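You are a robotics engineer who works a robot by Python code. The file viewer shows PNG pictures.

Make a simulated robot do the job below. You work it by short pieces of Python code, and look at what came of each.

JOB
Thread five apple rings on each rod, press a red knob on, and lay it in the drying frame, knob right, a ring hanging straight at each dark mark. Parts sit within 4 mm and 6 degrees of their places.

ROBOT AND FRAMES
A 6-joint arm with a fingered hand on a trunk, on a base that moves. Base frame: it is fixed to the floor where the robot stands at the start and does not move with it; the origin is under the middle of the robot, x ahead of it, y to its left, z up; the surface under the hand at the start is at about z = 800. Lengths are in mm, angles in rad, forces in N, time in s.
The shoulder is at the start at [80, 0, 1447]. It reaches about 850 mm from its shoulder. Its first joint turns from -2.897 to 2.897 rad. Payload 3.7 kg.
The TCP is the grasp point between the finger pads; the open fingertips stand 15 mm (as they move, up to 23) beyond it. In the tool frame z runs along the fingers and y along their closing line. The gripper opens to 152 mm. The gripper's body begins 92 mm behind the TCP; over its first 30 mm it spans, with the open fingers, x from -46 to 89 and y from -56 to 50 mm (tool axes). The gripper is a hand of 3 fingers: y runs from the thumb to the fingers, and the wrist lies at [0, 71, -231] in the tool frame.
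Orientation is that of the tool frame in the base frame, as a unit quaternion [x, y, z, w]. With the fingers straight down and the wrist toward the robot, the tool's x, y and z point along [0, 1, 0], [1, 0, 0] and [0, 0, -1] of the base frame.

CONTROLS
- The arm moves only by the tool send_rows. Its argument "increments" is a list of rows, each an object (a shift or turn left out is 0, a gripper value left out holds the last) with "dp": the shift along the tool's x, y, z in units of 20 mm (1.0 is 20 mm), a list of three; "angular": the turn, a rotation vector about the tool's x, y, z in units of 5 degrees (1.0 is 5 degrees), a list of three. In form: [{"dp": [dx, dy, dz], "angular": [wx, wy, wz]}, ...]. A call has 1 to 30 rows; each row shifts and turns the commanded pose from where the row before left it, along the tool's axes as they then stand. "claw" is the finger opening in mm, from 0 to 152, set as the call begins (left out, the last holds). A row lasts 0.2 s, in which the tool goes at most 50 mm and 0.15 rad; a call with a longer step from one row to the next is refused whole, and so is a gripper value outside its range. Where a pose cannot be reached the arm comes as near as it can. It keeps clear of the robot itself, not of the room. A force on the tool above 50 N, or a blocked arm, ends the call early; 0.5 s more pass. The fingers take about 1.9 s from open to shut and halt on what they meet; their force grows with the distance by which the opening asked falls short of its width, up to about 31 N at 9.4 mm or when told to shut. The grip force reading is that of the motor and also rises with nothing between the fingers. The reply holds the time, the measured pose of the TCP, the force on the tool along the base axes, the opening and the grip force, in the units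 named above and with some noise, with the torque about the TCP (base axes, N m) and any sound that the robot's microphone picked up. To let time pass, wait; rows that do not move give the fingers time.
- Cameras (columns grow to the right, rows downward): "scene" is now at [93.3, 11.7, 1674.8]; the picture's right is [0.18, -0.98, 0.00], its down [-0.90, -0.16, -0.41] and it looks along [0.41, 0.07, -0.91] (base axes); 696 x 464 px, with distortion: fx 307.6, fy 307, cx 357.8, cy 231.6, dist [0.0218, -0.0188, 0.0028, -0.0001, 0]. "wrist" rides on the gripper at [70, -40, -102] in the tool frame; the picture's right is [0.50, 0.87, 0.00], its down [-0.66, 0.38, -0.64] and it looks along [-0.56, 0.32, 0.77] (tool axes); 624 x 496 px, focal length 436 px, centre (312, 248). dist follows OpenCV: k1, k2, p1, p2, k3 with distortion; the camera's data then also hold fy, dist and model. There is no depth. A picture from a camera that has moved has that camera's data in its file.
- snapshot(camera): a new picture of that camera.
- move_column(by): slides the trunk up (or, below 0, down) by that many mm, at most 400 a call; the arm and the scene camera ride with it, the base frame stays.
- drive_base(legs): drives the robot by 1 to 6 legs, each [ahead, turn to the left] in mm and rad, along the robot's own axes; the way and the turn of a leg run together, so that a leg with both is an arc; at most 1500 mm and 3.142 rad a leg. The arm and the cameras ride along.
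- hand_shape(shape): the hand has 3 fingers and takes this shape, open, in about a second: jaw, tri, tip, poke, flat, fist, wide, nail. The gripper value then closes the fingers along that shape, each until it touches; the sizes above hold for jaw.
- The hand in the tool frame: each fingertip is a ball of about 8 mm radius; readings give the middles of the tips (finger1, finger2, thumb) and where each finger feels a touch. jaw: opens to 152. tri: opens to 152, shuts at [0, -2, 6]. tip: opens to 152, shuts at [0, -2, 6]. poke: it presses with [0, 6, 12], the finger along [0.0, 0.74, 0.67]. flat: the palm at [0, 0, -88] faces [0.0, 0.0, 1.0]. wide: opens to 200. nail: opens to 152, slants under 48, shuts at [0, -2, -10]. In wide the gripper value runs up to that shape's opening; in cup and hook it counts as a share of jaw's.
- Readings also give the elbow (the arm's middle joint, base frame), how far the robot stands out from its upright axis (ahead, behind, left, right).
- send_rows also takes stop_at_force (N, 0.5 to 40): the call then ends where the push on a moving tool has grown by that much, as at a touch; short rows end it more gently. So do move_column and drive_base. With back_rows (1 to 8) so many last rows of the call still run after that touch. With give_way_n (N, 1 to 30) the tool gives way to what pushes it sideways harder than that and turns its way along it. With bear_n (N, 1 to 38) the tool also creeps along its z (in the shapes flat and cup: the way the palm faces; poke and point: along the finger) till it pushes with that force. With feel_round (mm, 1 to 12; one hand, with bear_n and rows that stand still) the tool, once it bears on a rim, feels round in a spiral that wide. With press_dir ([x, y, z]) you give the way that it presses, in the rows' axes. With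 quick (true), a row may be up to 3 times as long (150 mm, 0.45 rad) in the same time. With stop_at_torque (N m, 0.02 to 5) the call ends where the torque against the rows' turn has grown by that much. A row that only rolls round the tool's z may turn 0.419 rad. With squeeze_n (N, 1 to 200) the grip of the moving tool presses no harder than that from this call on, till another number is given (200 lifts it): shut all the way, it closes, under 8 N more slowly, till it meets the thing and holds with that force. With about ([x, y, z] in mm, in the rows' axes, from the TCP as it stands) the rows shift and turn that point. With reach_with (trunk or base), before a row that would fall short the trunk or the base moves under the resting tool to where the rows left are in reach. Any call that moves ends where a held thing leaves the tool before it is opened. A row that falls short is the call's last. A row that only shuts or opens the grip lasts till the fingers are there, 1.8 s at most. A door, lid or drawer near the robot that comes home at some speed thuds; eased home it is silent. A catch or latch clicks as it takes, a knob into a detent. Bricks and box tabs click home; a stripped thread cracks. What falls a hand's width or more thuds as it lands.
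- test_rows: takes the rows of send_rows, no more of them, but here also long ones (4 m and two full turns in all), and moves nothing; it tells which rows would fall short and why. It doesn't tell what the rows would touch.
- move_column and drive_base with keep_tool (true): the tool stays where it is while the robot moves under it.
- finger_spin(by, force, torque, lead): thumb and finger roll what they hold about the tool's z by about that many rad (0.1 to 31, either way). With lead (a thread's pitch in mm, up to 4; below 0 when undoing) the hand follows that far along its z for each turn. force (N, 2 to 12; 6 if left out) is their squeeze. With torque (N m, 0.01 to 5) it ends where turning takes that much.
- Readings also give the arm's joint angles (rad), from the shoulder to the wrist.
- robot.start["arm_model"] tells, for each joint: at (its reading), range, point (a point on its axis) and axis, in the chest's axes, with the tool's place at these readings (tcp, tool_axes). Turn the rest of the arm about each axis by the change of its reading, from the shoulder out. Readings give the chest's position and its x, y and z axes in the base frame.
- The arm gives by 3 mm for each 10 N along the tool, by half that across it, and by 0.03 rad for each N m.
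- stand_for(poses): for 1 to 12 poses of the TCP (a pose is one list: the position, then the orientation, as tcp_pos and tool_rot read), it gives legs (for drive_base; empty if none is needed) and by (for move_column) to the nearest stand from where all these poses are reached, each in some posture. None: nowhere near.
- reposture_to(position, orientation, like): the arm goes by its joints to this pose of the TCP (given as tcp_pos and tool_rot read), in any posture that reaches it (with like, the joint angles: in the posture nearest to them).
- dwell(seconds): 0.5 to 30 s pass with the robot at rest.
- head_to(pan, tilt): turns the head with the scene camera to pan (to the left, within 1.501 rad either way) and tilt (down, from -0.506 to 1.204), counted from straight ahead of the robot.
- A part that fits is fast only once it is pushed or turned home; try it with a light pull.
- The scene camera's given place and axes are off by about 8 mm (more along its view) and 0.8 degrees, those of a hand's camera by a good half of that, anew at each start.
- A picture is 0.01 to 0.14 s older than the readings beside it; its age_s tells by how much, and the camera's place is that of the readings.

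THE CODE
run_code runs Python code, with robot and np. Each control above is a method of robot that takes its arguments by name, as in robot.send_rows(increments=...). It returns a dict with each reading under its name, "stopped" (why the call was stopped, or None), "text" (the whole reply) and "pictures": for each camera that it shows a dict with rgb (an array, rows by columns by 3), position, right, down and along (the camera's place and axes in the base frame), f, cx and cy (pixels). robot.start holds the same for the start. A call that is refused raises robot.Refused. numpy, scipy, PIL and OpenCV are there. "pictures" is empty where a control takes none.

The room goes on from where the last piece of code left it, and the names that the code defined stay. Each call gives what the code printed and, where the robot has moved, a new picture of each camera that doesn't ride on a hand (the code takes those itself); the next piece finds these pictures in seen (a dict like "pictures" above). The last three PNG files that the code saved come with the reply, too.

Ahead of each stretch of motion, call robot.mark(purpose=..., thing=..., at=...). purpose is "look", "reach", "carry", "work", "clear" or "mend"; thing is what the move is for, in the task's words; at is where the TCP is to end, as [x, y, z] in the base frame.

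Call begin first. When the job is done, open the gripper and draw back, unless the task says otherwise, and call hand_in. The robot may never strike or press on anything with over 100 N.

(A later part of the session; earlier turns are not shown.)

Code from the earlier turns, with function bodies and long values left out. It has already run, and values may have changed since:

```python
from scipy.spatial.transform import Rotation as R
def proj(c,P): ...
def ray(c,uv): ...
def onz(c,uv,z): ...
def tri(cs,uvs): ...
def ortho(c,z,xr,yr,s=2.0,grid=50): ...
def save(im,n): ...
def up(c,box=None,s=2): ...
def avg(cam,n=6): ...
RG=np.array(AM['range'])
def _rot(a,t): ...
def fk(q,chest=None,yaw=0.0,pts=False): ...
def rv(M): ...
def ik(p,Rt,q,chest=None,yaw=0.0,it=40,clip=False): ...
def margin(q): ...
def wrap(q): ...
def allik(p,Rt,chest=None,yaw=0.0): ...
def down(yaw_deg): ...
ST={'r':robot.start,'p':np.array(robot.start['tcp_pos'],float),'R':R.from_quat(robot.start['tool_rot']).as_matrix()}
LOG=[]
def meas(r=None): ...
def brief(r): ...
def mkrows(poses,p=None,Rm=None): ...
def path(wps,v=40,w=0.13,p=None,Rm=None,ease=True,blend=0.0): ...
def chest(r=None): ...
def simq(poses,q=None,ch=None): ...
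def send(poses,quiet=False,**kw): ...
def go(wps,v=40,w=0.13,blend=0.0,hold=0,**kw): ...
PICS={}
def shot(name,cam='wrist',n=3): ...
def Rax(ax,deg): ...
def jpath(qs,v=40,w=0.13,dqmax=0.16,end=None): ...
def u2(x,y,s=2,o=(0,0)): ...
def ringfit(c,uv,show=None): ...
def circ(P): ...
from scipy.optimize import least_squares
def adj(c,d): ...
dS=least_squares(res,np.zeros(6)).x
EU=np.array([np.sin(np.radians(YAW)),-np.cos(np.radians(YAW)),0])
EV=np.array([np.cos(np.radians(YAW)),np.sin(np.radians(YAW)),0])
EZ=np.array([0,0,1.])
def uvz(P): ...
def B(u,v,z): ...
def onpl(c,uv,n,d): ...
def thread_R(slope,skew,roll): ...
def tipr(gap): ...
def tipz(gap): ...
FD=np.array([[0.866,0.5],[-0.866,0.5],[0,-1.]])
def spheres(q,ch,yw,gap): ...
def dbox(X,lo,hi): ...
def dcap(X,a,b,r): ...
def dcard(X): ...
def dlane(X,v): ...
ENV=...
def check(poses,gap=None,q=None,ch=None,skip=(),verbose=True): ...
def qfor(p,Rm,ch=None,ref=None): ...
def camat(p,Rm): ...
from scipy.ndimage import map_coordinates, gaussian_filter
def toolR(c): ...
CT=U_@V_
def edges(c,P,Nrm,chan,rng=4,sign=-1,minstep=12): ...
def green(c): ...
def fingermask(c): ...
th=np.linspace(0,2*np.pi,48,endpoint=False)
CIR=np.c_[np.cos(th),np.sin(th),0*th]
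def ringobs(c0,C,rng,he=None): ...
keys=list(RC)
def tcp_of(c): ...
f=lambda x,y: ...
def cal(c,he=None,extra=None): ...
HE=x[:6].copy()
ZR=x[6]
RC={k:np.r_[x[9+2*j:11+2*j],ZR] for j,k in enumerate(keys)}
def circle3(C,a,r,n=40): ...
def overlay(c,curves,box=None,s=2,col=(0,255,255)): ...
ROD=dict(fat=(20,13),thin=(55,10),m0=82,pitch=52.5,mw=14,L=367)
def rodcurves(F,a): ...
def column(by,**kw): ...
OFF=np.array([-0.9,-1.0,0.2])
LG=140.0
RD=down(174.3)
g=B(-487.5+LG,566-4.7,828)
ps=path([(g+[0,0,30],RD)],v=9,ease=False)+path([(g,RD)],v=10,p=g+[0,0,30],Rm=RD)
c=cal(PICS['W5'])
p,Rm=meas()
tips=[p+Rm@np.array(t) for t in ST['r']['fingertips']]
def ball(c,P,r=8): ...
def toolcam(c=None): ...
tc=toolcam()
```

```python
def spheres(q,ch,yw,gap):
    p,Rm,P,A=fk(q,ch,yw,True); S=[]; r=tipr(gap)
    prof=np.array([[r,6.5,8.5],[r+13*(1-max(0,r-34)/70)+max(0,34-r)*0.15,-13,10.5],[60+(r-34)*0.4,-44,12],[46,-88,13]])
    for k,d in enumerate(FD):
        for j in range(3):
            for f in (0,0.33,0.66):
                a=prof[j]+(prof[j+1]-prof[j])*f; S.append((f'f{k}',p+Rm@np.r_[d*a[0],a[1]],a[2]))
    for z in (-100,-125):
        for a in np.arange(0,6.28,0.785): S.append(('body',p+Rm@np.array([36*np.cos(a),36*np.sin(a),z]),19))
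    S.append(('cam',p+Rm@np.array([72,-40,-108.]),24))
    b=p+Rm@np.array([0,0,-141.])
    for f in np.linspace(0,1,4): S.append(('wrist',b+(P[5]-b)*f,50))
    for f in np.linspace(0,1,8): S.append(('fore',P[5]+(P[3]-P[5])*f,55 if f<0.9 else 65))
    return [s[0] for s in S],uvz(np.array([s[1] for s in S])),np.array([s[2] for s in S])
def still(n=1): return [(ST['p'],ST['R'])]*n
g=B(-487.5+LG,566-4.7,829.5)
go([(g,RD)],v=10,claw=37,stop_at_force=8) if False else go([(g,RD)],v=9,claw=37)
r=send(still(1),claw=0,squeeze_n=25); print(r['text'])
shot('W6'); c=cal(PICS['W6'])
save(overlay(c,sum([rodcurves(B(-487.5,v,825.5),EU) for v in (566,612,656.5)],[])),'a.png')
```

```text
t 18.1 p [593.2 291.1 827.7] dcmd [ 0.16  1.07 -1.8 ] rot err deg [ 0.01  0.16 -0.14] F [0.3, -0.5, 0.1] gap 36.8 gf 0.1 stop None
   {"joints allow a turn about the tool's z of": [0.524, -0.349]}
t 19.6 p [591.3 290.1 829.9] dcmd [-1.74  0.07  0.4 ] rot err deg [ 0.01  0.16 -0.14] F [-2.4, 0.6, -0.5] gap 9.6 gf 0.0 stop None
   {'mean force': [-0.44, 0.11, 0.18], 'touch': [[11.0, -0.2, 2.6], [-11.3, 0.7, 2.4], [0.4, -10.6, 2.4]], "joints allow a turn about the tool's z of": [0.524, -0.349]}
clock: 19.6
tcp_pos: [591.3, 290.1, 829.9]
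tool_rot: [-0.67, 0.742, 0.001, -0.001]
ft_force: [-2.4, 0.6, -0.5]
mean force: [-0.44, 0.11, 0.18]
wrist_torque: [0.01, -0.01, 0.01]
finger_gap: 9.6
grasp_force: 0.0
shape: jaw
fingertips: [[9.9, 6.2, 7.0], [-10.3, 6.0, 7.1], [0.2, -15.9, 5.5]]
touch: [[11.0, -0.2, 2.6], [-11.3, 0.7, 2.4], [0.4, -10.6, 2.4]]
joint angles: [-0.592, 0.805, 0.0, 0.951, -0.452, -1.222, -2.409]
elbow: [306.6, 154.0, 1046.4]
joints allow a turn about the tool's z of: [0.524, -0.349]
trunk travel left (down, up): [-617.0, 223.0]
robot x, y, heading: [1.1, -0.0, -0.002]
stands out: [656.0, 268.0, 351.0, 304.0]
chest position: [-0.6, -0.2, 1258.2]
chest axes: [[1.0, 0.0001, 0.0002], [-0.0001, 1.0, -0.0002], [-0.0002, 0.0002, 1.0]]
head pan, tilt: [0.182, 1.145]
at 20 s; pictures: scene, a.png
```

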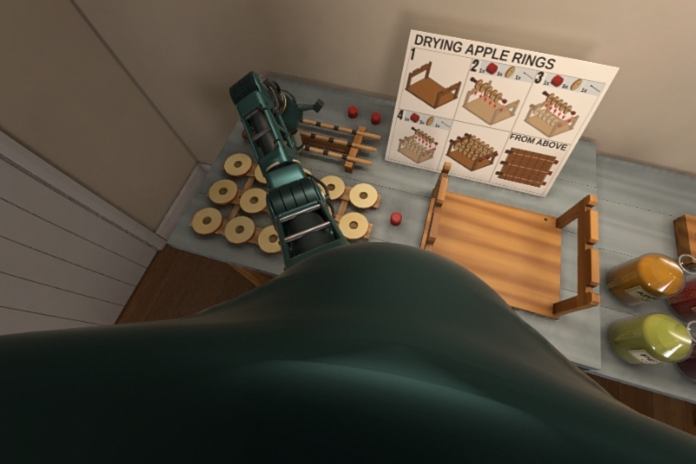

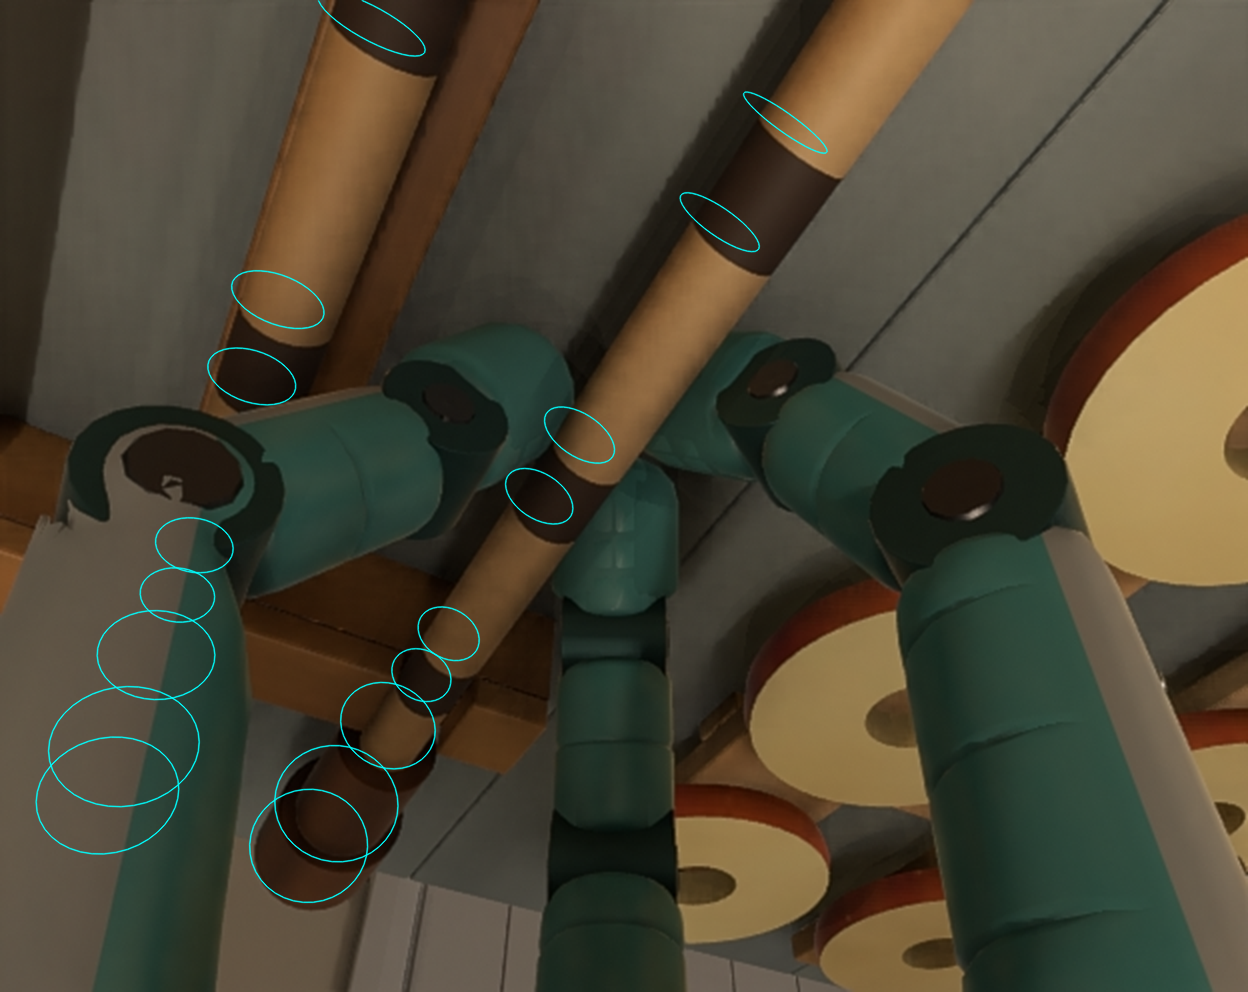

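```python
def search(c,P,P2,chan,rng,sign,T=None,minstep=10,fm=None):
    """edge search at 3D points P (tangent T), across toward P2 (outward). returns uv_obs, normal, ok"""
    uv=proj(c,P); t=proj(c,P+T*0.3)-uv; n=np.c_[t[:,1],-t[:,0]]; n/=np.linalg.norm(n,axis=1,keepdims=True)+1e-9
    n*=np.sign(((proj(c,P2)-uv)*n).sum(1)+1e-12)[:,None]
    s=np.arange(-rng,rng+.01,0.25); X=uv[:,None,:]+s[None,:,None]*n[:,None,:]
    val=map_coordinates(chan,[X[...,1],X[...,0]],order=1,mode='nearest'); g=np.gradient(val,axis=1)*4*sign
    i=g.argmax(1); H,Wd=chan.shape
    ok=(i>1)&(i<len(s)-2)&(g.max(1)>minstep/2)&(X[...,0].min(1)>1)&(X[...,0].max(1)<Wd-2)&(X[...,1].min(1)>1)&(X[...,1].max(1)<H-2)&((P-c['position'])@c['along']>20)
    ii=np.clip(i,2,len(s)-3); r=np.arange(len(P)); a,b,d=g[r,ii-2],g[r,ii],g[r,ii+2]
    off=np.clip((a-d)/(2*(a-2*b+d)-1e-9),-1,1)*0.5
    ob=uv+(s[ii]+off)[:,None]*n
    if fm is not None: ok&=~fm[np.clip(ob[:,1].astype(int),0,H-1),np.clip(ob[:,0].astype(int),0,Wd-1)]
    return ob,n,ok
def chans(c):
    if 'ch' not in c:
        im=c['rgb'].astype(float); c['ch']=dict(g=gaussian_filter(im[...,1],0.7),r=gaussian_filter(im[...,0],0.7),o=gaussian_filter(im[...,0]-im[...,2],0.7),fm=fingermask(c))
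    return c['ch']
for k in PICS:
    if k[0]=='W': chans(PICS[k])
TAN=np.c_[-np.sin(th),np.cos(th),0*th]
def rodpts(cp,F,a,par):
    """model points of a rod: mark edges (facing arc) and silhouettes. returns P,P2,T,kind"""
    m0,pitch,mw,rad=par; P=[];P2=[];T=[];K=[]
    for k in range(5):
        for e in (-1,1):
            C=F+a*(m0+k*pitch+e*mw/2); e1=cp-C; e1-=(e1@a)*a; d=np.linalg.norm(e1); e1/=d; e2=np.cross(a,e1)
            for t in (-0.7,-0.35,0,0.35,0.7):
                p=C+rad*(np.cos(t)*e1+np.sin(t)*e2); P.append(p);P2.append(p+a*e*0.5);T.append(-np.sin(t)*e1+np.cos(t)*e2);K.append(0)
    for l in [m0+k*pitch+dl for k in range(5) for dl in (14,22,30,38)]+[m0+4*pitch+48,m0+4*pitch+58,m0+4*pitch+66]:
        C=F+a*l; e1=cp-C; e1-=(e1@a)*a; d=np.linalg.norm(e1); e1/=d; e2=np.cross(a,e1); s=rad/d
        for sg in (-1,1):
            nn=s*e1+sg*np.sqrt(1-s*s)*e2; p=C+rad*nn; P.append(p);P2.append(p+nn*0.5);T.append(a);K.append(1)
    return np.array(P),np.array(P2),np.array(T),np.array(K)
def rodobs(c,F,a,par,rng):
    P,P2,T,K=rodpts(c['position'],F,a,par); ch=c['ch']
    o1,n1,k1=search(c,P,P2,ch['r'],rng,1,T,16,ch['fm']); o2,n2,k2=search(c,P,P2,ch['o'],rng,-1,T,8,ch['fm'])
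    m=(K==0)[:,None]; return np.where(m,o1,o2),np.where(m,n1,n2),np.where(K==0,k1,k2)
views=['W0','W1','W2','W3','W4','W5','W6']; NV=len(views)
# x: he6, f, zr,R,r, u0,v0,pitch,yaw, rods (u,v,z)x3, rodpar4, views
x0=np.r_[HE,435.9,ZR,35,11,-463.6,471.5,86,-0.003,[-487.5,566,826,-487.5,612,826,-487.5,656.5,826],81.7,52.5,14,6,np.zeros(6*NV)]
def unpack(x):
    cs=[]
    for i,v in enumerate(views):
        c=cal(PICS[v],x[:6],x[27+6*i:33+6*i]); c['f']=x[6]; cs.append(c)
    ca,sa=np.cos(x[13]),np.sin(x[13]); eu=ca*EU+sa*EV; ev=-sa*EU+ca*EV
    rc={(r,k):B(x[10],x[11],x[7])+eu*x[12]*k-ev*x[12]*r for r in range(3) for k in range(5)}
    Fs=[B(*x[14+3*j:17+3*j]) for j in range(3)]
    return cs,rc,Fs,eu
x=x0.copy()
for rng in (10,6,3,2):
    cs,rc,Fs,eu=unpack(x); O1=[];O2=[]
    for vi,c in enumerate(cs):
        for k in keys:
            for j,sg in ((8,-1),(9,1)):
                P=rc[k]+x[j]*CIR; ob,n,ok=search(c,P,P+CIR*0.5,c['ch']['g'],rng,sg,TAN,14,c['ch']['fm'])
                if ok.sum()>10: O1.append((vi,k,j,ob[ok],n[ok],ok))
        for j in range(3):
            if views[vi]=='W6' and j==0: continue
            ob,n,ok=rodobs(c,Fs[j],eu,x[23:27],rng)
            if ok.sum()>8: O2.append((vi,j,ob[ok],n[ok],ok))
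    def res(x):
        cs,rc,Fs,eu=unpack(x); r=[]
        for vi,k,j,ob,n,ok in O1: r.append(((proj(cs[vi],rc[k]+x[j]*CIR[ok])-ob)*n).sum(1)/0.5)
        for vi,j,ob,n,ok in O2: r.append(((proj(cs[vi],rodpts(cs[vi]['position'],Fs[j],eu,x[23:27])[0][ok])-ob)*n).sum(1)/0.5)
        e=x[27:].reshape(NV,6); r+=[x[:3]/4,x[3:6]/0.008,[(x[6]-435.9)/2],(e[:,:3]/0.25).ravel(),(e[:,3:]/0.0008).ravel()]
        return np.concatenate(r)
    sc=np.r_[1,1,1,.003,.003,.003,np.ones(7),0.003,np.ones(13),np.tile([1,1,1,.003,.003,.003],NV)]
    sol=least_squares(res,x,loss='cauchy' if rng<7 else 'soft_l1',f_scale=1.5,x_scale=sc,max_nfev=8); x=sol.x
    print(rng,x[:3],np.degrees(x[3:6]),x[6:27],np.median(np.abs(sol.fun)))
print(x[27:].reshape(NV,6)*[1,1,1,57,57,57])
```

```text
10 [ 3.11  0.69 -0.85] [ 0.06 -0.39  0.28] [ 435.97  822.26   35.04   10.7  -463.45  471.42   85.93   -0.   -487.62  565.87  826.1  -487.55  612.11  826.06 -487.46  656.27  825.98   81.58   52.41   13.88    6.  ] 0.5095858340218942
6 [ 3.16  0.7  -0.88] [ 0.06 -0.38  0.28] [ 435.93  822.1    35.06   10.78 -463.43  471.47   86.     -0.   -487.63  565.8   826.17 -487.56  612.18  826.1  -487.45  656.23  825.99   81.56   52.37   13.88    5.97] 0.37644451031882264
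3 [ 3.14  0.45 -0.78] [ 0.01 -0.41  0.24] [ 435.97  821.92   35.09   10.81 -463.46  471.21   86.06   -0.   -487.42  565.5   827.1  -487.29  611.6   827.1  -487.14  655.    827.23   82.36   52.01   13.78    5.87] 0.2871699702326016
2 [ 3.19  0.38 -0.75] [ 0.01 -0.43  0.24] [ 435.97  821.92   35.09   10.8  -463.49  471.21   86.07   -0.   -487.43  565.48  827.11 -487.29  611.53  827.13 -487.13  654.98  827.24   82.36   52.     13.78    5.87] 0.2776739092413196
[[-0.04  0.13  0.22  0.01  0.02  0.12]
 [ 0.24  0.    0.47  0.01  0.02 -0.02]
 [ 0.02 -0.23 -0.29 -0.01  0.03 -0.01]
 [-0.41  0.18  0.   -0.02  0.09 -0.04]
 [-1.09  0.27 -0.15 -0.02 -0.01 -0.  ]
 [-0.07 -0.01 -0.98 -0.03  0.    0.03]
 [ 0.94 -0.29 -1.22  0.    0.03  0.02]]
at 20 s; pictures: none, as the robot has not moved
```

```python
HE=x[:6].copy(); CS,RC,FS,EUr=unpack(x); CW=dict(zip(views,CS)); ZR=x[7]
RPAR=(82.4,52.0,13.8,5.9); ROD.update(m0=82.4,pitch=52.0)
def fit_rod(c,F,a,rngs=(10,5,2.5),prior=None,lr=None):
    chans(c); e1=np.cross(a,[0.1,0.2,0.97]); e1/=np.linalg.norm(e1); e2=np.cross(a,e1); y=np.zeros(5); Lm=190.
    def un(y):
        aa=a+(y[3]*e1+y[4]*e2)/200; aa/=np.linalg.norm(aa); return F+a*Lm+y[0]*a+y[1]*e1+y[2]*e2-aa*Lm,aa
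    for rng in rngs:
        ob,n,ok=rodobs(c,*un(y),RPAR,rng)
        if lr is not None:
            l=(rodpts(c['position'],*un(y),RPAR)[0]-un(y)[0])@un(y)[1]; ok&=np.any([(l>p)&(l<q) for p,q in lr],0)
        fn=lambda y:np.r_[((proj(c,rodpts(c['position'],*un(y),RPAR)[0][ok])-ob[ok])*n[ok]).sum(1)/0.5,y/(prior or 6)]
        s=least_squares(fn,y,loss='cauchy' if rng<7 else 'soft_l1',f_scale=1.5); y=s.x
    sd=np.sqrt(np.diag(np.linalg.inv(s.jac.T@s.jac)))
    print('rod fit n',ok.sum(),'y',y,'sd',sd,'med',np.median(np.abs(s.fun)).round(2))
    return un(y)
tc=toolcam(PICS['W6'])
Fh,ah=fit_rod(tc,np.array([-140,-4.7,3.]),np.array([1.,0,0])); print(Fh,ah*100,Fh+ah*140)
save(overlay(tc,rodcurves(Fh,ah)),'a.png')
W0c,W1c,W2c=CW['W0'],CW['W1'],CW['W2']
o=(300,0); f=lambda x,y:u2(x,y,4,o); g6=lambda x,y:u2(x,y,6,(120,140))
for nm,a,b in [('sup base',f(296,463),g6(85,318)),('sup base R',f(206,570),g6(110,455)),('sup top far',f(1003,1048),g6(1079,198)),('sup top near R',f(222,668),g6(172,520)),('notch R',f(308,728),g6(295,496)),('card',u2(713,541),u2(442,549)),('knob',f(1008,1272),u2(680,389)),('board',u2(388,687),u2(366,819)),('post',u2(366,700),u2(360,838))]:
    p,e=tri([W0c,W2c],[a,b]); print(nm,uvz(p),e)
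print('slat',uvz(tri([W0c,W1c,W2c],[u2(385,446),u2(915,172),u2(201,681)])[0]))
o=(420,130); f=lambda x,y:u2(x,y,4,o)
for z in (796,797): print('board corner',uvz(onz(W1c,f(82,697),z)))
for u0 in (54.5,56):
  print([ (nm,uvz(onpl(W1c,f(*pt),EU,u0))[0].round(1).tolist()[1:]) for nm,pt in [('post',(113,708)),('post2',(162,650)),('notch near',(308,1005)),('notch far',(380,945)),('top outer',(300,1137)),('far cheek top',(447,1012))]])
```

```text
rod fit n 42 y [-0.02 -0.19  2.94 -0.24  0.75] sd [0.11 0.06 0.32 0.2  0.54] med 0.21
[-140.02   -5.19    0.82] [100.     0.04  -0.39] [-0.02 -5.13  0.28]
sup base [-190.66  539.82  799.96] [array([ 0. , -0.1]), array([ 0., -0.])]
sup base R [-171.49  539.63  800.47] [array([0., 0.]), array([ 0. , -0.1])]
sup top far [-189.86  679.5   826.55] [array([ 0.2, -0.3]), array([0.1, 0.2])]
sup top near R [-171.72  539.79  827.87] [array([-0.,  0.]), array([-0. , -0.1])]
notch R [-169.64  556.68  823.83] [array([-0.1,  0.2]), array([-0. , -0.2])]
card [-95.43 605.16 799.58] [array([-0.4,  0.4]), array([ 0. , -0.5])]
knob [-157.    731.4   822.05] [array([ 0.7, -0.7]), array([0.1, 0.6])]
board [ 50.62 548.66 797.94] [array([ 0.2, -0. ]), array([-0.1,  0.1])]
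post [ 53.6  542.11 805.61] [array([ 0.4, -0.1]), array([-0.2,  0.2])]
slat [-76.38 489.7  812.29]
board corner [[ 50.53 296.88 796.  ]]
board corner [[ 49.73 297.55 797.  ]]
[('post', [301.8, 803.2]), ('post2', [323.1, 802.6]), ('notch near', [319.5, 908.3]), ('notch far', [341.1, 909.0]), ('top outer', [304.8, 929.7]), ('far cheek top', [347.5, 929.4])]
[('post', [300.6, 801.4]), ('post2', [322.0, 800.8]), ('notch near', [318.4, 907.1]), ('notch far', [340.1, 907.8]), ('top outer', [303.6, 928.6]), ('far cheek top', [346.5, 928.3])]
at 20 s; pictures: a.png
```

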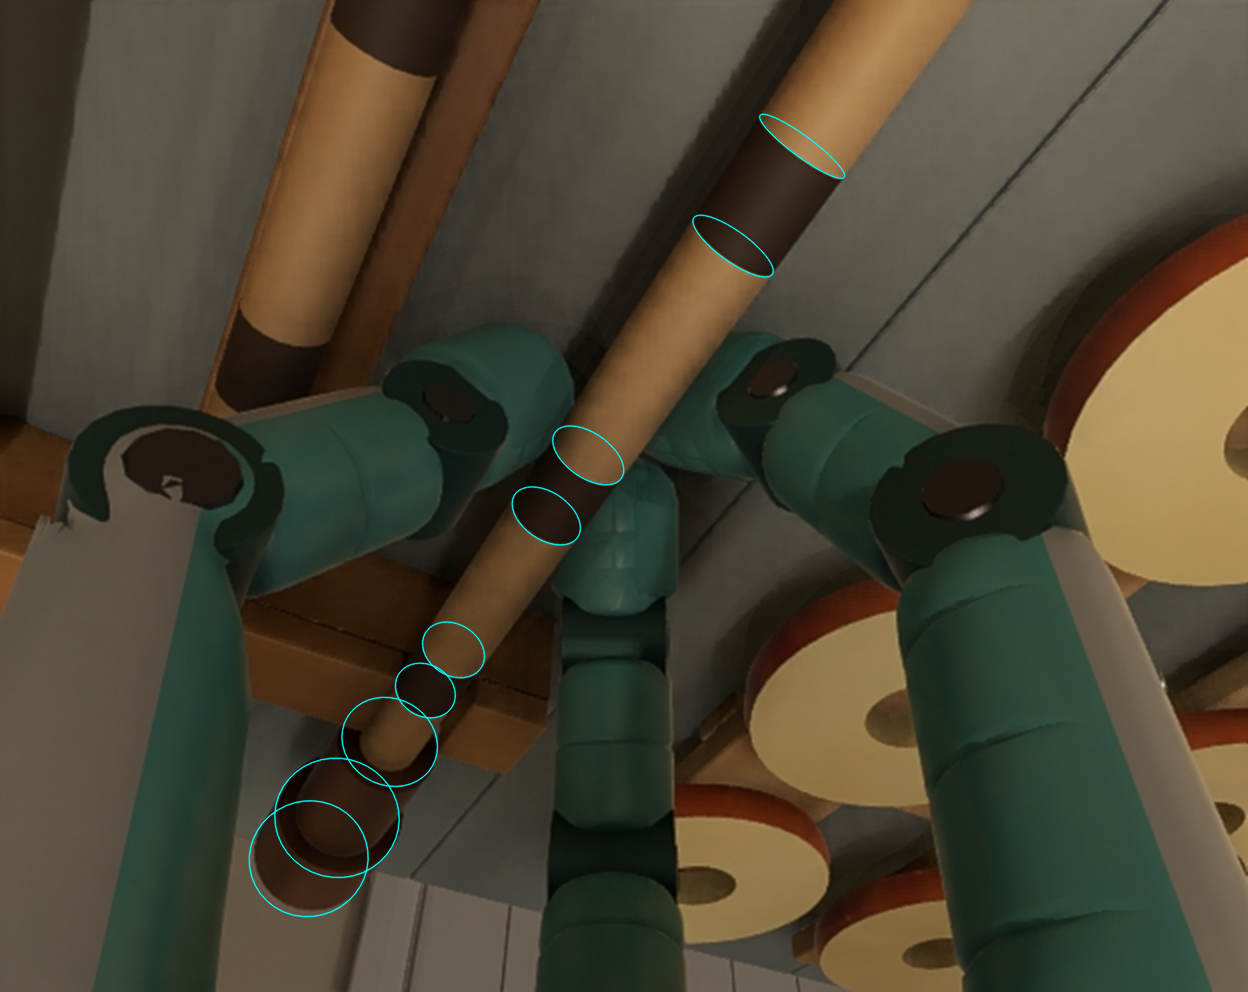

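```python
ROD.update(fat=(22,13))
ZT=799.8; UL=52.5; LANE=[331.7,423.7,515.7]; ZN=910.3; USUP=-170.5
ENV['table']=lambda X:dbox(X,(-540,235,700),(1200,910,ZT))
ENV['rack']=lambda X:dbox(X,(-505,264,795),(-76,506,822))
ENV['stand']=lambda X:np.minimum(dbox(X,(-430,540,795),(-170,682,827)),np.min([dcap(X,(-480,v,827),(-124,v,827),7) for v in STANDRODS]+[np.full(len(X),999.)],0))
STANDRODS=[611.5,655]
def lwall(X):
    d=dbox(X,(UL,302,795),(UL+14,545,ZN))
    for a,b in ((302,LANE[0]-11),(LANE[0]+11,LANE[1]-11),(LANE[1]+11,LANE[2]-11),(LANE[2]+11,545)): d=np.minimum(d,dbox(X,(UL,a,795),(UL+14,b,931)))
    return d
ENV['lwall']=lwall
def lean(vf=556,gapu=0.0):
    a=np.array([0.89,-0.16,0.43])
    for i in range(8):
        a/=np.linalg.norm(a); Fv=np.array([USUP+gapu+13*np.sqrt(1-a[0]**2),vf,ZT+13*np.sqrt(1-a[2]**2)])
        dv=(LANE[2]-vf)/(UL+7-Fv[0]); dz=(ZN+6*np.hypot(1,a[2]/a[0])-Fv[2])/(UL-Fv[0]); a=np.array([1,dv,dz])
    a/=np.linalg.norm(a); return B(*Fv),B(*a)
FL,aL=lean(); print(uvz(FL),uvz(aL),np.degrees(np.arcsin(aL[2])),'contact l',(UL-uvz(FL)[0])/uvz(aL)[0],'tip',uvz(FL+aL*366.5))
def rodframe(a,roll=0.0):
    """axes: x along rod, z down-ish"""
    z=-EZ+a*a[2]; z/=np.linalg.norm(z); M=np.stack([a,np.cross(z,a),z],1); return M@Rax('x',roll)
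def frame_in_hand(ah,zt=np.array([0,0,1.])):
    z=zt-ah*(ah@zt); z/=np.linalg.norm(z); return np.stack([ah,np.cross(z,ah),z],1)
def tool_for_rod(F,a,Fh,ah,roll=0.0):
    Rm=rodframe(a,roll)@frame_in_hand(ah).T; return F-Rm@Fh,Rm
def rodcheck(poses,Fh,ah,extra=(),skip=()):
    best={}
    ls=np.arange(4,367,6.); rr=np.where(ls<22,13,np.where(ls<56,10,6.))
    for i,(p,Rm) in enumerate(poses):
        X=uvz(p+(Fh+ls[:,None]*ah)@Rm.T)
        for k,fn in ENV.items():
            if k in skip: continue
            d=fn(X)-rr; j=d.argmin()
            if k not in best or d[j]<best[k][0]: best[k]=(round(float(d[j]),1),int(ls[j]),i)
    print('rod clearance',{k:v for k,v in best.items() if v[0]<40})
def rodpose(uv_z,slope,skew,l=140):
    s,k=np.radians([slope,skew]); a=np.cos(s)*(np.cos(k)*EU-np.sin(k)*EV)+np.sin(s)*EZ
    return tool_for_rod(B(*uv_z)-a*l,a,Fh,ah)
pl,Rl=tool_for_rod(FL,aL,Fh,ah)
pre=(pl+aL*10+EZ*32,Rl)
wps=[(ST['p']+EZ*30,RD),rodpose((-290,560,900),14,4),rodpose((-140,545,925),24,9),pre]
ps=path(wps,v=32,w=0.08,blend=0.8); check(ps,gap=12,skip=('stand',)); rodcheck(ps[2:],Fh,ah); check([pre,(pl,Rl)],gap=30,q=simq(ps)[-1,:7])
print(robot.test_rows(increments=mkrows(ps))['text'])
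```

```text
[-164.52  556.    811.53] [ 0.89 -0.16  0.43] 25.556694154569602 contact l 244.4174095211429 tip [160.9  497.46 969.64]
n 14 ikerr 0.0 margin -0.08 dq 0.09 qend [-0.23  0.5   0.    1.77 -0.65 -1.71 -3.08] {'table': (30, 'f1', 0), 'rack': (42, 'f1', 0)}
rod clearance {'table': (36.8, 4, 11), 'stand': (12.5, 4, 10), 'lwall': (12.2, 226, 11)}
n 2 ikerr 0.01 margin -0.08 dq 0.09 qend [-0.25  0.46  0.    1.68 -0.65 -1.62 -2.99] {'rack': (34, 'f1', 1)}
would fall short: row 13, 14 (row 13: joint 6 at its end (1 is at the shoulder); short by 28.0 mm and 0.0 rad; the last pose is in reach with the trunk moved by 50.0 mm; with reach_with the robot looks for a place from which the rows are in reach)
fingertips at the last pose, as now bent (base frame): [[519.0, -29.0, 907.0], [524.0, -12.0, 898.0], [543.0, -26.0, 904.0]]
at 20 s; pictures: scene
```

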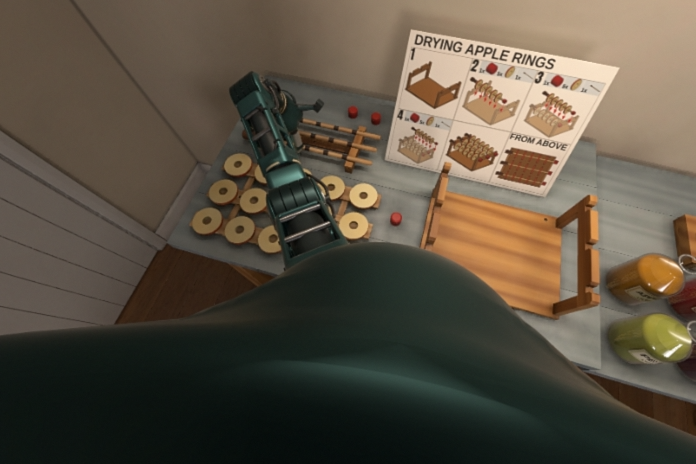

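```python
for roll in (-30,-20,-10,0,10,20,30):
    p_,R_=tool_for_rod(FL,aL,Fh,ah,roll); q1=qfor(p_,R_); q2=qfor(p_+aL*10+EZ*32,R_); print(roll,uvz(R_[:,2]),q1,round(margin(q1),2),round(margin(q2),2))
```

```text
-30 [ 0.28 -0.56 -0.78] [-0.14  0.82  0.    1.01 -0.49 -1.82 -2.89] 0.11 0.03
-20 [ 0.33 -0.41 -0.85] [-0.17  0.69  0.    1.29 -0.55 -1.79 -2.95] 0.05 -0.02
-10 [ 0.38 -0.25 -0.89] [-0.21  0.58  0.    1.51 -0.6  -1.72 -2.98] 0.02 -0.06
0 [ 0.42 -0.08 -0.9 ] [-0.25  0.46  0.    1.68 -0.65 -1.62 -2.99] 0.01 -0.08
10 [ 0.45  0.1  -0.89] [-0.28  0.35  0.    1.82 -0.7  -1.48 -2.98] 0.02 -0.07
20 [ 0.46  0.27 -0.85] [-0.31  0.23  0.    1.91 -0.75 -1.3  -2.94] 0.06 -0.05
30 [ 0.45  0.43 -0.78] [-0.33  0.11  0.    1.97 -0.83 -1.1  -2.86] 0.14 0.01
at 20 s; pictures: none, as the robot has not moved
```

```python
SK=np.degrees(np.arctan2(-(aL@EV),aL@EU)); SL=np.degrees(np.arcsin(aL[2]))
def m_(p,Rm,ch):
    q=qfor(p,Rm,ch); return '  --  ' if q is None else f'{margin(q):5.2f}{"abcdefg"[int(np.argmin(np.where(np.arange(7)==2,9,np.minimum(q-RG[:,0],RG[:,1]-q))))]}'
for cz in (1258,1300,1345,1390):
    ch=np.array([0,-0.3,cz]); print('chest',cz)
    print('  lean roll 0,30,40',[m_(tool_for_rod(FL,aL,Fh,ah,r)[0]+EZ*25,tool_for_rod(FL,aL,Fh,ah,r)[1],ch) for r in (0,30,40)])
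    for l in (275,400):
        print('  thread l',l,[m_(FL+aL*l,thread_R(SL,SK,r)[0],ch) for r in (30,45,60,75,90)])
    for rs,hs in ((45,30),(52,35),(52,52),(60,40)):
        a=thread_R(rs,SK,0)[1]; print('  lift',rs,hs,[m_(FL+a*310,thread_R(hs,SK,r)[0],ch) for r in (30,45,60,75,90)])
    for r in range(3): print('  row',r,[m_(RC[(r,k)]+[0,0,3],down(174.3),ch) for k in range(5)],' +90:',[m_(RC[(r,k)]+[0,0,90],down(174.3),ch) for k in range(5)])
```

```text
chest 1258
  lean roll 0,30,40 ['-0.04g', ' 0.06g', ' 0.18g']
  thread l 275 [' 0.09f', ' 0.23f', ' 0.35f', ' 0.27g', ' 0.00g']
  thread l 400 ['-0.01f', ' 0.10f', ' 0.20f', ' 0.19g', '-0.05g']
  lift 45 30 ['-0.18f', '-0.03f', ' 0.12f', ' 0.25f', ' 0.35g']
  lift 52 35 ['-0.28f', '-0.13f', ' 0.02f', ' 0.16f', ' 0.29f']
  lift 52 52 ['-0.40f', '-0.28f', '-0.15f', '-0.02f', ' 0.09f']
  lift 60 40 ['-0.38f', '-0.24f', '-0.09f', ' 0.06f', ' 0.20f']
  row 0 [' 0.63d', ' 0.59f', ' 0.49g', ' 0.32g', ' 0.13g']  +90: [' 0.53f', ' 0.36f', ' 0.26f', ' 0.21f', ' 0.06g']
  row 1 [' 0.53f', ' 0.41f', ' 0.36f', ' 0.36f', ' 0.20g']  +90: [' 0.31f', ' 0.18f', ' 0.10f', ' 0.05f', ' 0.04f']
  row 2 [' 0.36f', ' 0.25f', ' 0.21f', ' 0.24f', ' 0.09d']  +90: [' 0.15f', ' 0.03f', '-0.05f', '-0.08f', '-0.12d']
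chest 1300
  lean roll 0,30,40 [' 0.04g', ' 0.19g', ' 0.34g']
  thread l 275 [' 0.21f', ' 0.33f', ' 0.41g', ' 0.15g', '-0.13g']
  thread l 400 [' 0.09f', ' 0.19f', ' 0.28f', ' 0.07g', '-0.10g']
  lift 45 30 ['-0.08f', ' 0.06f', ' 0.20f', ' 0.33f', ' 0.24g']
  lift 52 35 ['-0.18f', '-0.03f', ' 0.11f', ' 0.25f', ' 0.35g']
  lift 52 52 ['-0.30f', '-0.17f', '-0.04f', ' 0.08f', ' 0.18f']
  lift 60 40 ['-0.28f', '-0.14f', ' 0.01f', ' 0.16f', ' 0.29f']
  row 0 ['  --  ', ' 0.71f', ' 0.55g', ' 0.37g', ' 0.17g']  +90: [' 0.64f', ' 0.47f', ' 0.38f', ' 0.27g', ' 0.10g']
  row 1 [' 0.65f', ' 0.52f', ' 0.49f', ' 0.47g', ' 0.25g']  +90: [' 0.41f', ' 0.29f', ' 0.22f', ' 0.20f', ' 0.15g']
  row 2 [' 0.47f', ' 0.37f', ' 0.34f', ' 0.38d', ' 0.22d']  +90: [' 0.25f', ' 0.13f', ' 0.08f', ' 0.08f', '-0.03d']
chest 1345
  lean roll 0,30,40 [' 0.13g', ' 0.35g', ' 0.55g']
  thread l 275 [' 0.33f', ' 0.45f', ' 0.29g', ' 0.01g', ' 0.01g']
  thread l 400 [' 0.21f', ' 0.30f', ' 0.19g', '-0.06g', ' 0.06g']
  lift 45 30 [' 0.04f', ' 0.18f', ' 0.31f', ' 0.37g', ' 0.11g']
  lift 52 35 ['-0.06f', ' 0.08f', ' 0.22f', ' 0.35f', ' 0.23g']
  lift 52 52 ['-0.17f', '-0.04f', ' 0.08f', ' 0.20f', ' 0.22g']
  lift 60 40 ['-0.16f', '-0.02f', ' 0.13f', ' 0.27f', ' 0.35g']
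  row 0 ['  --  ', ' 0.84g', ' 0.63g', ' 0.43g', ' 0.20g']  +90: [' 0.63d', ' 0.59f', ' 0.49g', ' 0.32g', ' 0.13g']
  row 1 [' 0.69d', ' 0.66f', ' 0.63f', ' 0.54g', ' 0.30g']  +90: [' 0.53f', ' 0.41f', ' 0.36f', ' 0.36f', ' 0.20g']
  row 2 [' 0.60f', ' 0.50f', ' 0.48f', ' 0.52d', ' 0.37d']  +90: [' 0.36f', ' 0.25f', ' 0.21f', ' 0.24f', ' 0.09d']
chest 1390
  lean roll 0,30,40 [' 0.23g', ' 0.53g', ' 0.79g']
  thread l 275 [' 0.48f', ' 0.43g', ' 0.16g', '-0.13g', ' 0.19g']
  thread l 400 [' 0.34f', ' 0.30g', ' 0.05g', '-0.06g', ' 0.24g']
  lift 45 30 [' 0.16f', ' 0.29f', ' 0.42f', ' 0.25g', '-0.03g']
  lift 52 35 [' 0.06f', ' 0.20f', ' 0.34f', ' 0.38g', ' 0.11g']
  lift 52 52 ['-0.04f', ' 0.09f', ' 0.22f', ' 0.33f', ' 0.13g']
  lift 60 40 ['-0.04f', ' 0.11f', ' 0.25f', ' 0.38f', ' 0.25g']
  row 0 ['  --  ', ' 0.64d', ' 0.72g', ' 0.50g', ' 0.25g']  +90: ['  --  ', ' 0.72f', ' 0.56g', ' 0.37g', ' 0.17g']
  row 1 ['  --  ', ' 0.81f', ' 0.77f', ' 0.62g', ' 0.36g']  +90: [' 0.66f', ' 0.53f', ' 0.49f', ' 0.47g', ' 0.25g']
  row 2 [' 0.74d', ' 0.63f', ' 0.62f', ' 0.68d', ' 0.53d']  +90: [' 0.48f', ' 0.38f', ' 0.35f', ' 0.39d', ' 0.23d']
at 20 s; pictures: none, as the robot has not moved
```

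```python
pl,Rl=tool_for_rod(FL,aL,Fh,ah,10)
robot.mark(purpose='carry',thing='first rod',at=[float(x) for x in pl.round()])
column(87)
pre=(pl+aL*8+EZ*30,Rl)
def rodpose(uv_z,slope,skew,roll=0,l=140):
    s,k=np.radians([slope,skew]); a=np.cos(s)*(np.cos(k)*EU-np.sin(k)*EV)+np.sin(s)*EZ
    return tool_for_rod(B(*uv_z)-a*l,a,Fh,ah,roll)
wps=[rodpose((-130,548,935),23,9,9),pre]
ps=path(wps,v=36,w=0.08,blend=0.8); sq=check(ps,gap=12); rodcheck(ps,Fh,ah)
t=robot.test_rows(increments=mkrows(ps))['text']; print(t)
if 'every row' in t:
    r=send(ps+[ps[-1]]*3); print(r['wrist_torque']); shot('W7'); shot('S3','scene',6)
    tc=toolcam(PICS['W7']); Fh2,ah2=fit_rod(tc,Fh,ah,(5,2.5)); print(Fh2,ah2*100)
    save(overlay(cal(PICS['W7']),rodcurves(FL,aL)),'a.png'); save(up(PICS['S3'],(330,90,510,270),6),'b.png')
```

```text
t 21.3 p [593.9 289.3 915. ] dcmd [ 0.86 -0.73 -1.5 ] rot err deg [ 0.01  0.16 -0.14] F [-0.2, 0.6, -0.1] gap 0.0 gf 11.2 stop None
chest [-0.2, -0.5, 1344.1] [-0.59, 0.805, 0.0, 0.953, -0.452, -1.222, -2.41]
n 10 ikerr 0.02 margin 0.13 dq 0.13 qend [-0.27  0.28  0.    1.71 -0.71 -1.33 -2.88] {}
rod clearance {'table': (33.9, 4, 9), 'stand': (12.5, 4, 9), 'lwall': (10.8, 226, 9)}
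every row is in reach
fingertips at the last pose, as now bent (base frame): [[525.0, -27.0, 901.0], [528.0, -16.0, 896.0], [536.0, -23.0, 901.0]]
t 24.0 p [528.1 -18.2 905. ] dcmd [0.07 0.61 0.17] rot err deg [-0.07 -0.19  0.17] F [0.8, -0.3, -0.1] gap 0.0 gf 25.2 stop None
   {'mean force': [0.08, -0.35, -0.56], "joints allow a turn about the tool's z of": [1.396, 0.0]}
[-0.04, 0.02, -0.01]
rod fit n 0 y [0. 0. 0. 0. 0.] sd [6. 6. 6. 6. 6.] med 0.0
[-140.02   -5.19    0.82] [100.     0.04  -0.39]
at 24 s; pictures: scene, a.png, b.png
```

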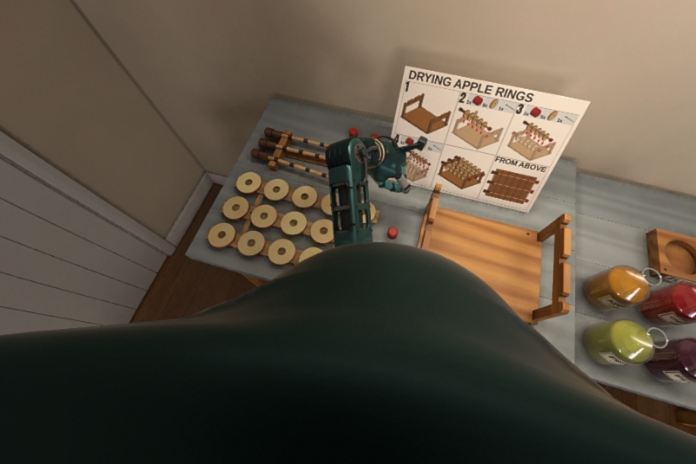

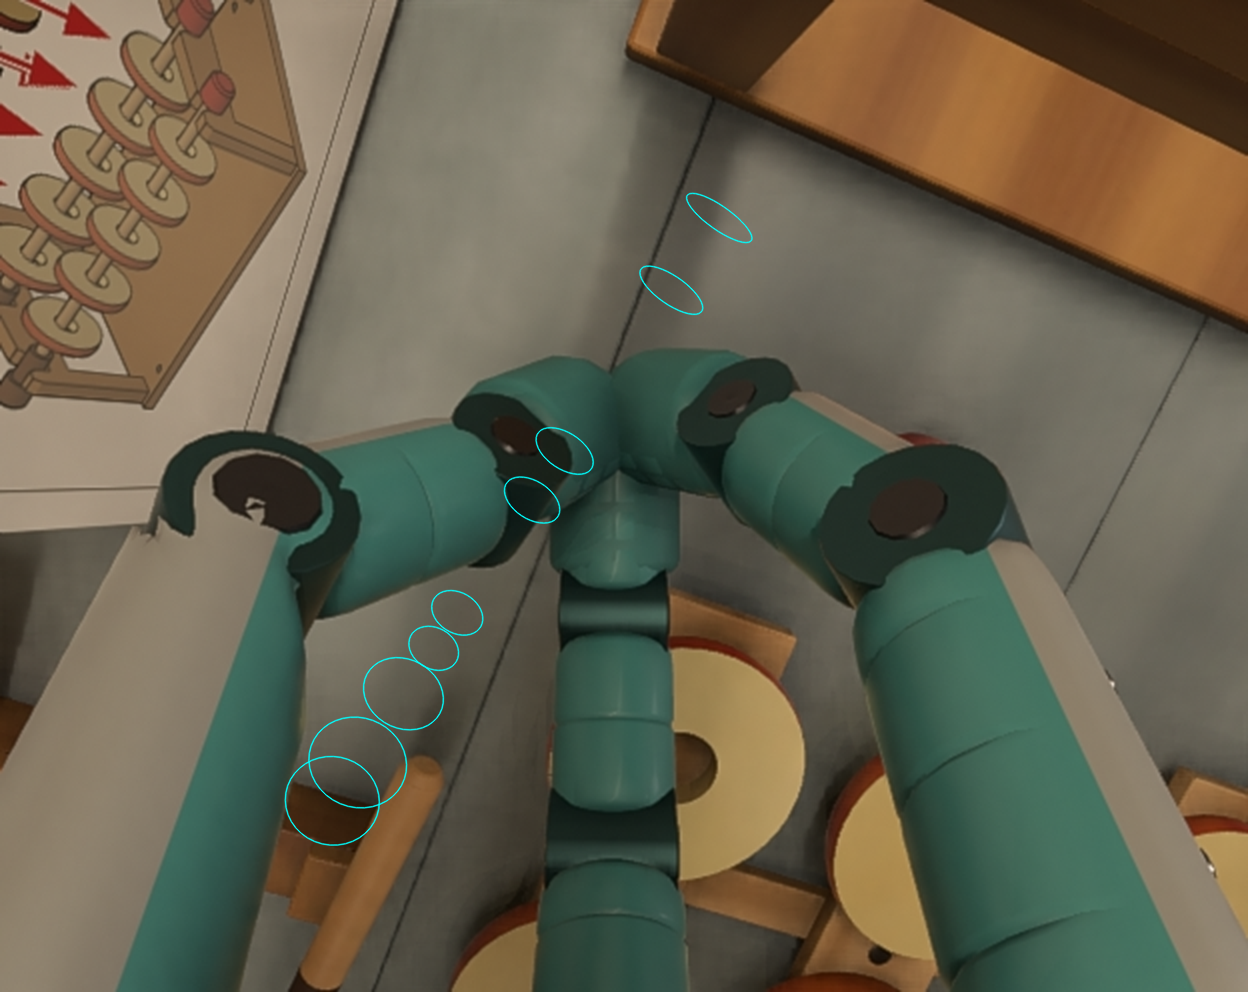

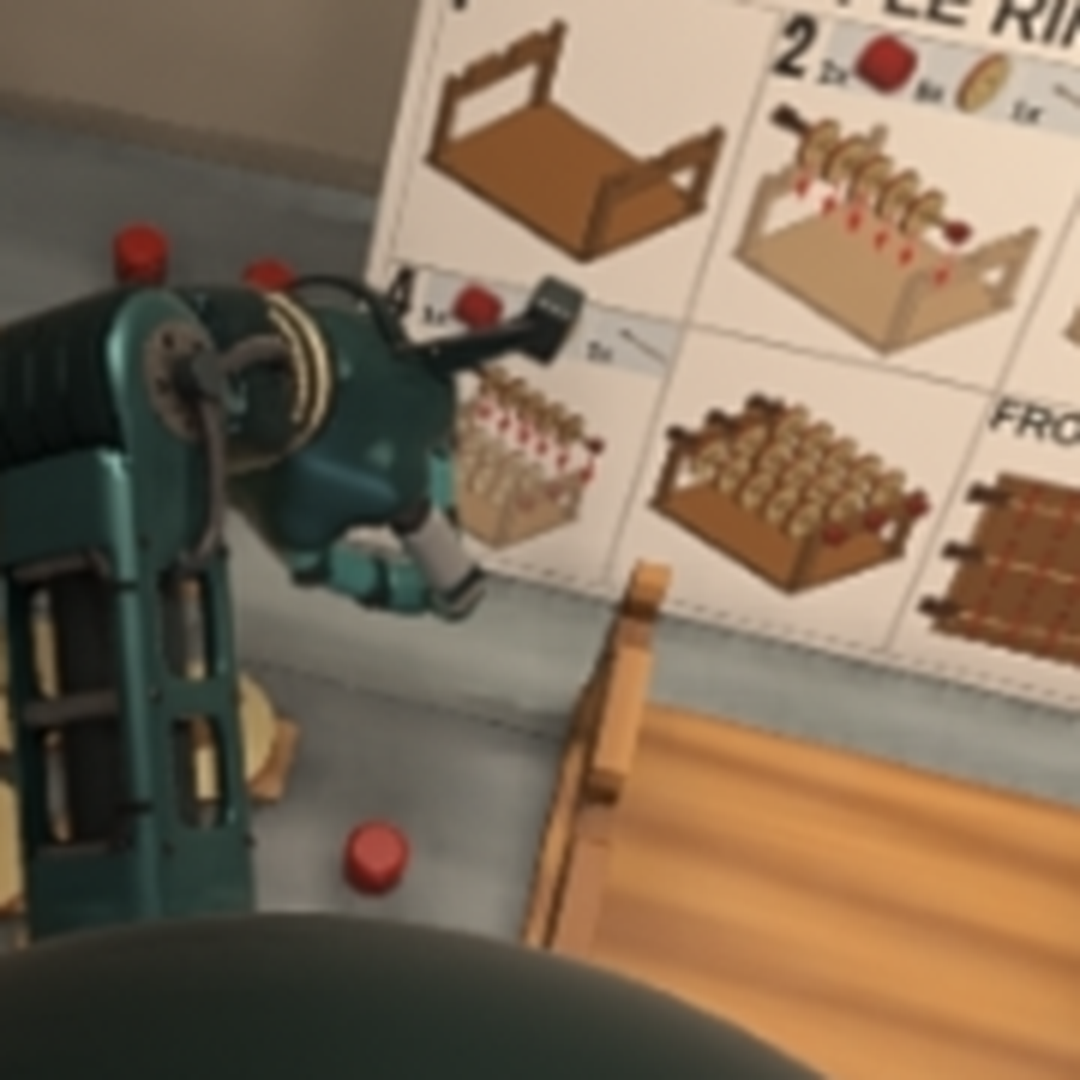

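```python
print(LOG[-2])
S3=adj(PICS['S3'],dS)
save(up(S3,(240,115,400,235),8),'a.png')
save(ortho(S3,827,(480,800),(0,480),3),'b.png')
c=cal(PICS['W7']); print(uvz(onz(c,[u2(425,772),u2(320,985)],830)))
```

```text
clock: 21.3
tcp_pos: [593.9, 289.3, 915.0]
tool_rot: [-0.67, 0.742, 0.001, -0.001]
ft_force: [-0.2, 0.6, -0.1]
wrist_torque: [0.01, 0.02, 0.05]
finger_gap: 0.0
grasp_force: 11.2
shape: jaw
fingertips: [[6.2, 2.5, 6.1], [-6.5, 3.2, 6.3], [0.5, -7.2, 6.4]]
joint angles: [-0.59, 0.805, 0.0, 0.953, -0.452, -1.222, -2.41]
elbow: [304.0, 150.3, 1133.1]
trunk travel left (down, up): [-704.0, 136.0]
robot x, y, heading: [1.1, -0.0, -0.002]
stands out: [650.0, 268.0, 350.0, 304.0]
chest position: [-0.2, -0.5, 1344.1]
chest axes: [[1.0, 0.0, -0.0002], [0.0, 1.0, -0.0001], [0.0002, 0.0001, 1.0]]
head pan, tilt: [0.182, 1.145]
[[-137.16  535.35  830.  ]
 [-206.95  542.11  830.  ]]
at 24 s; pictures: a.png, b.png
```

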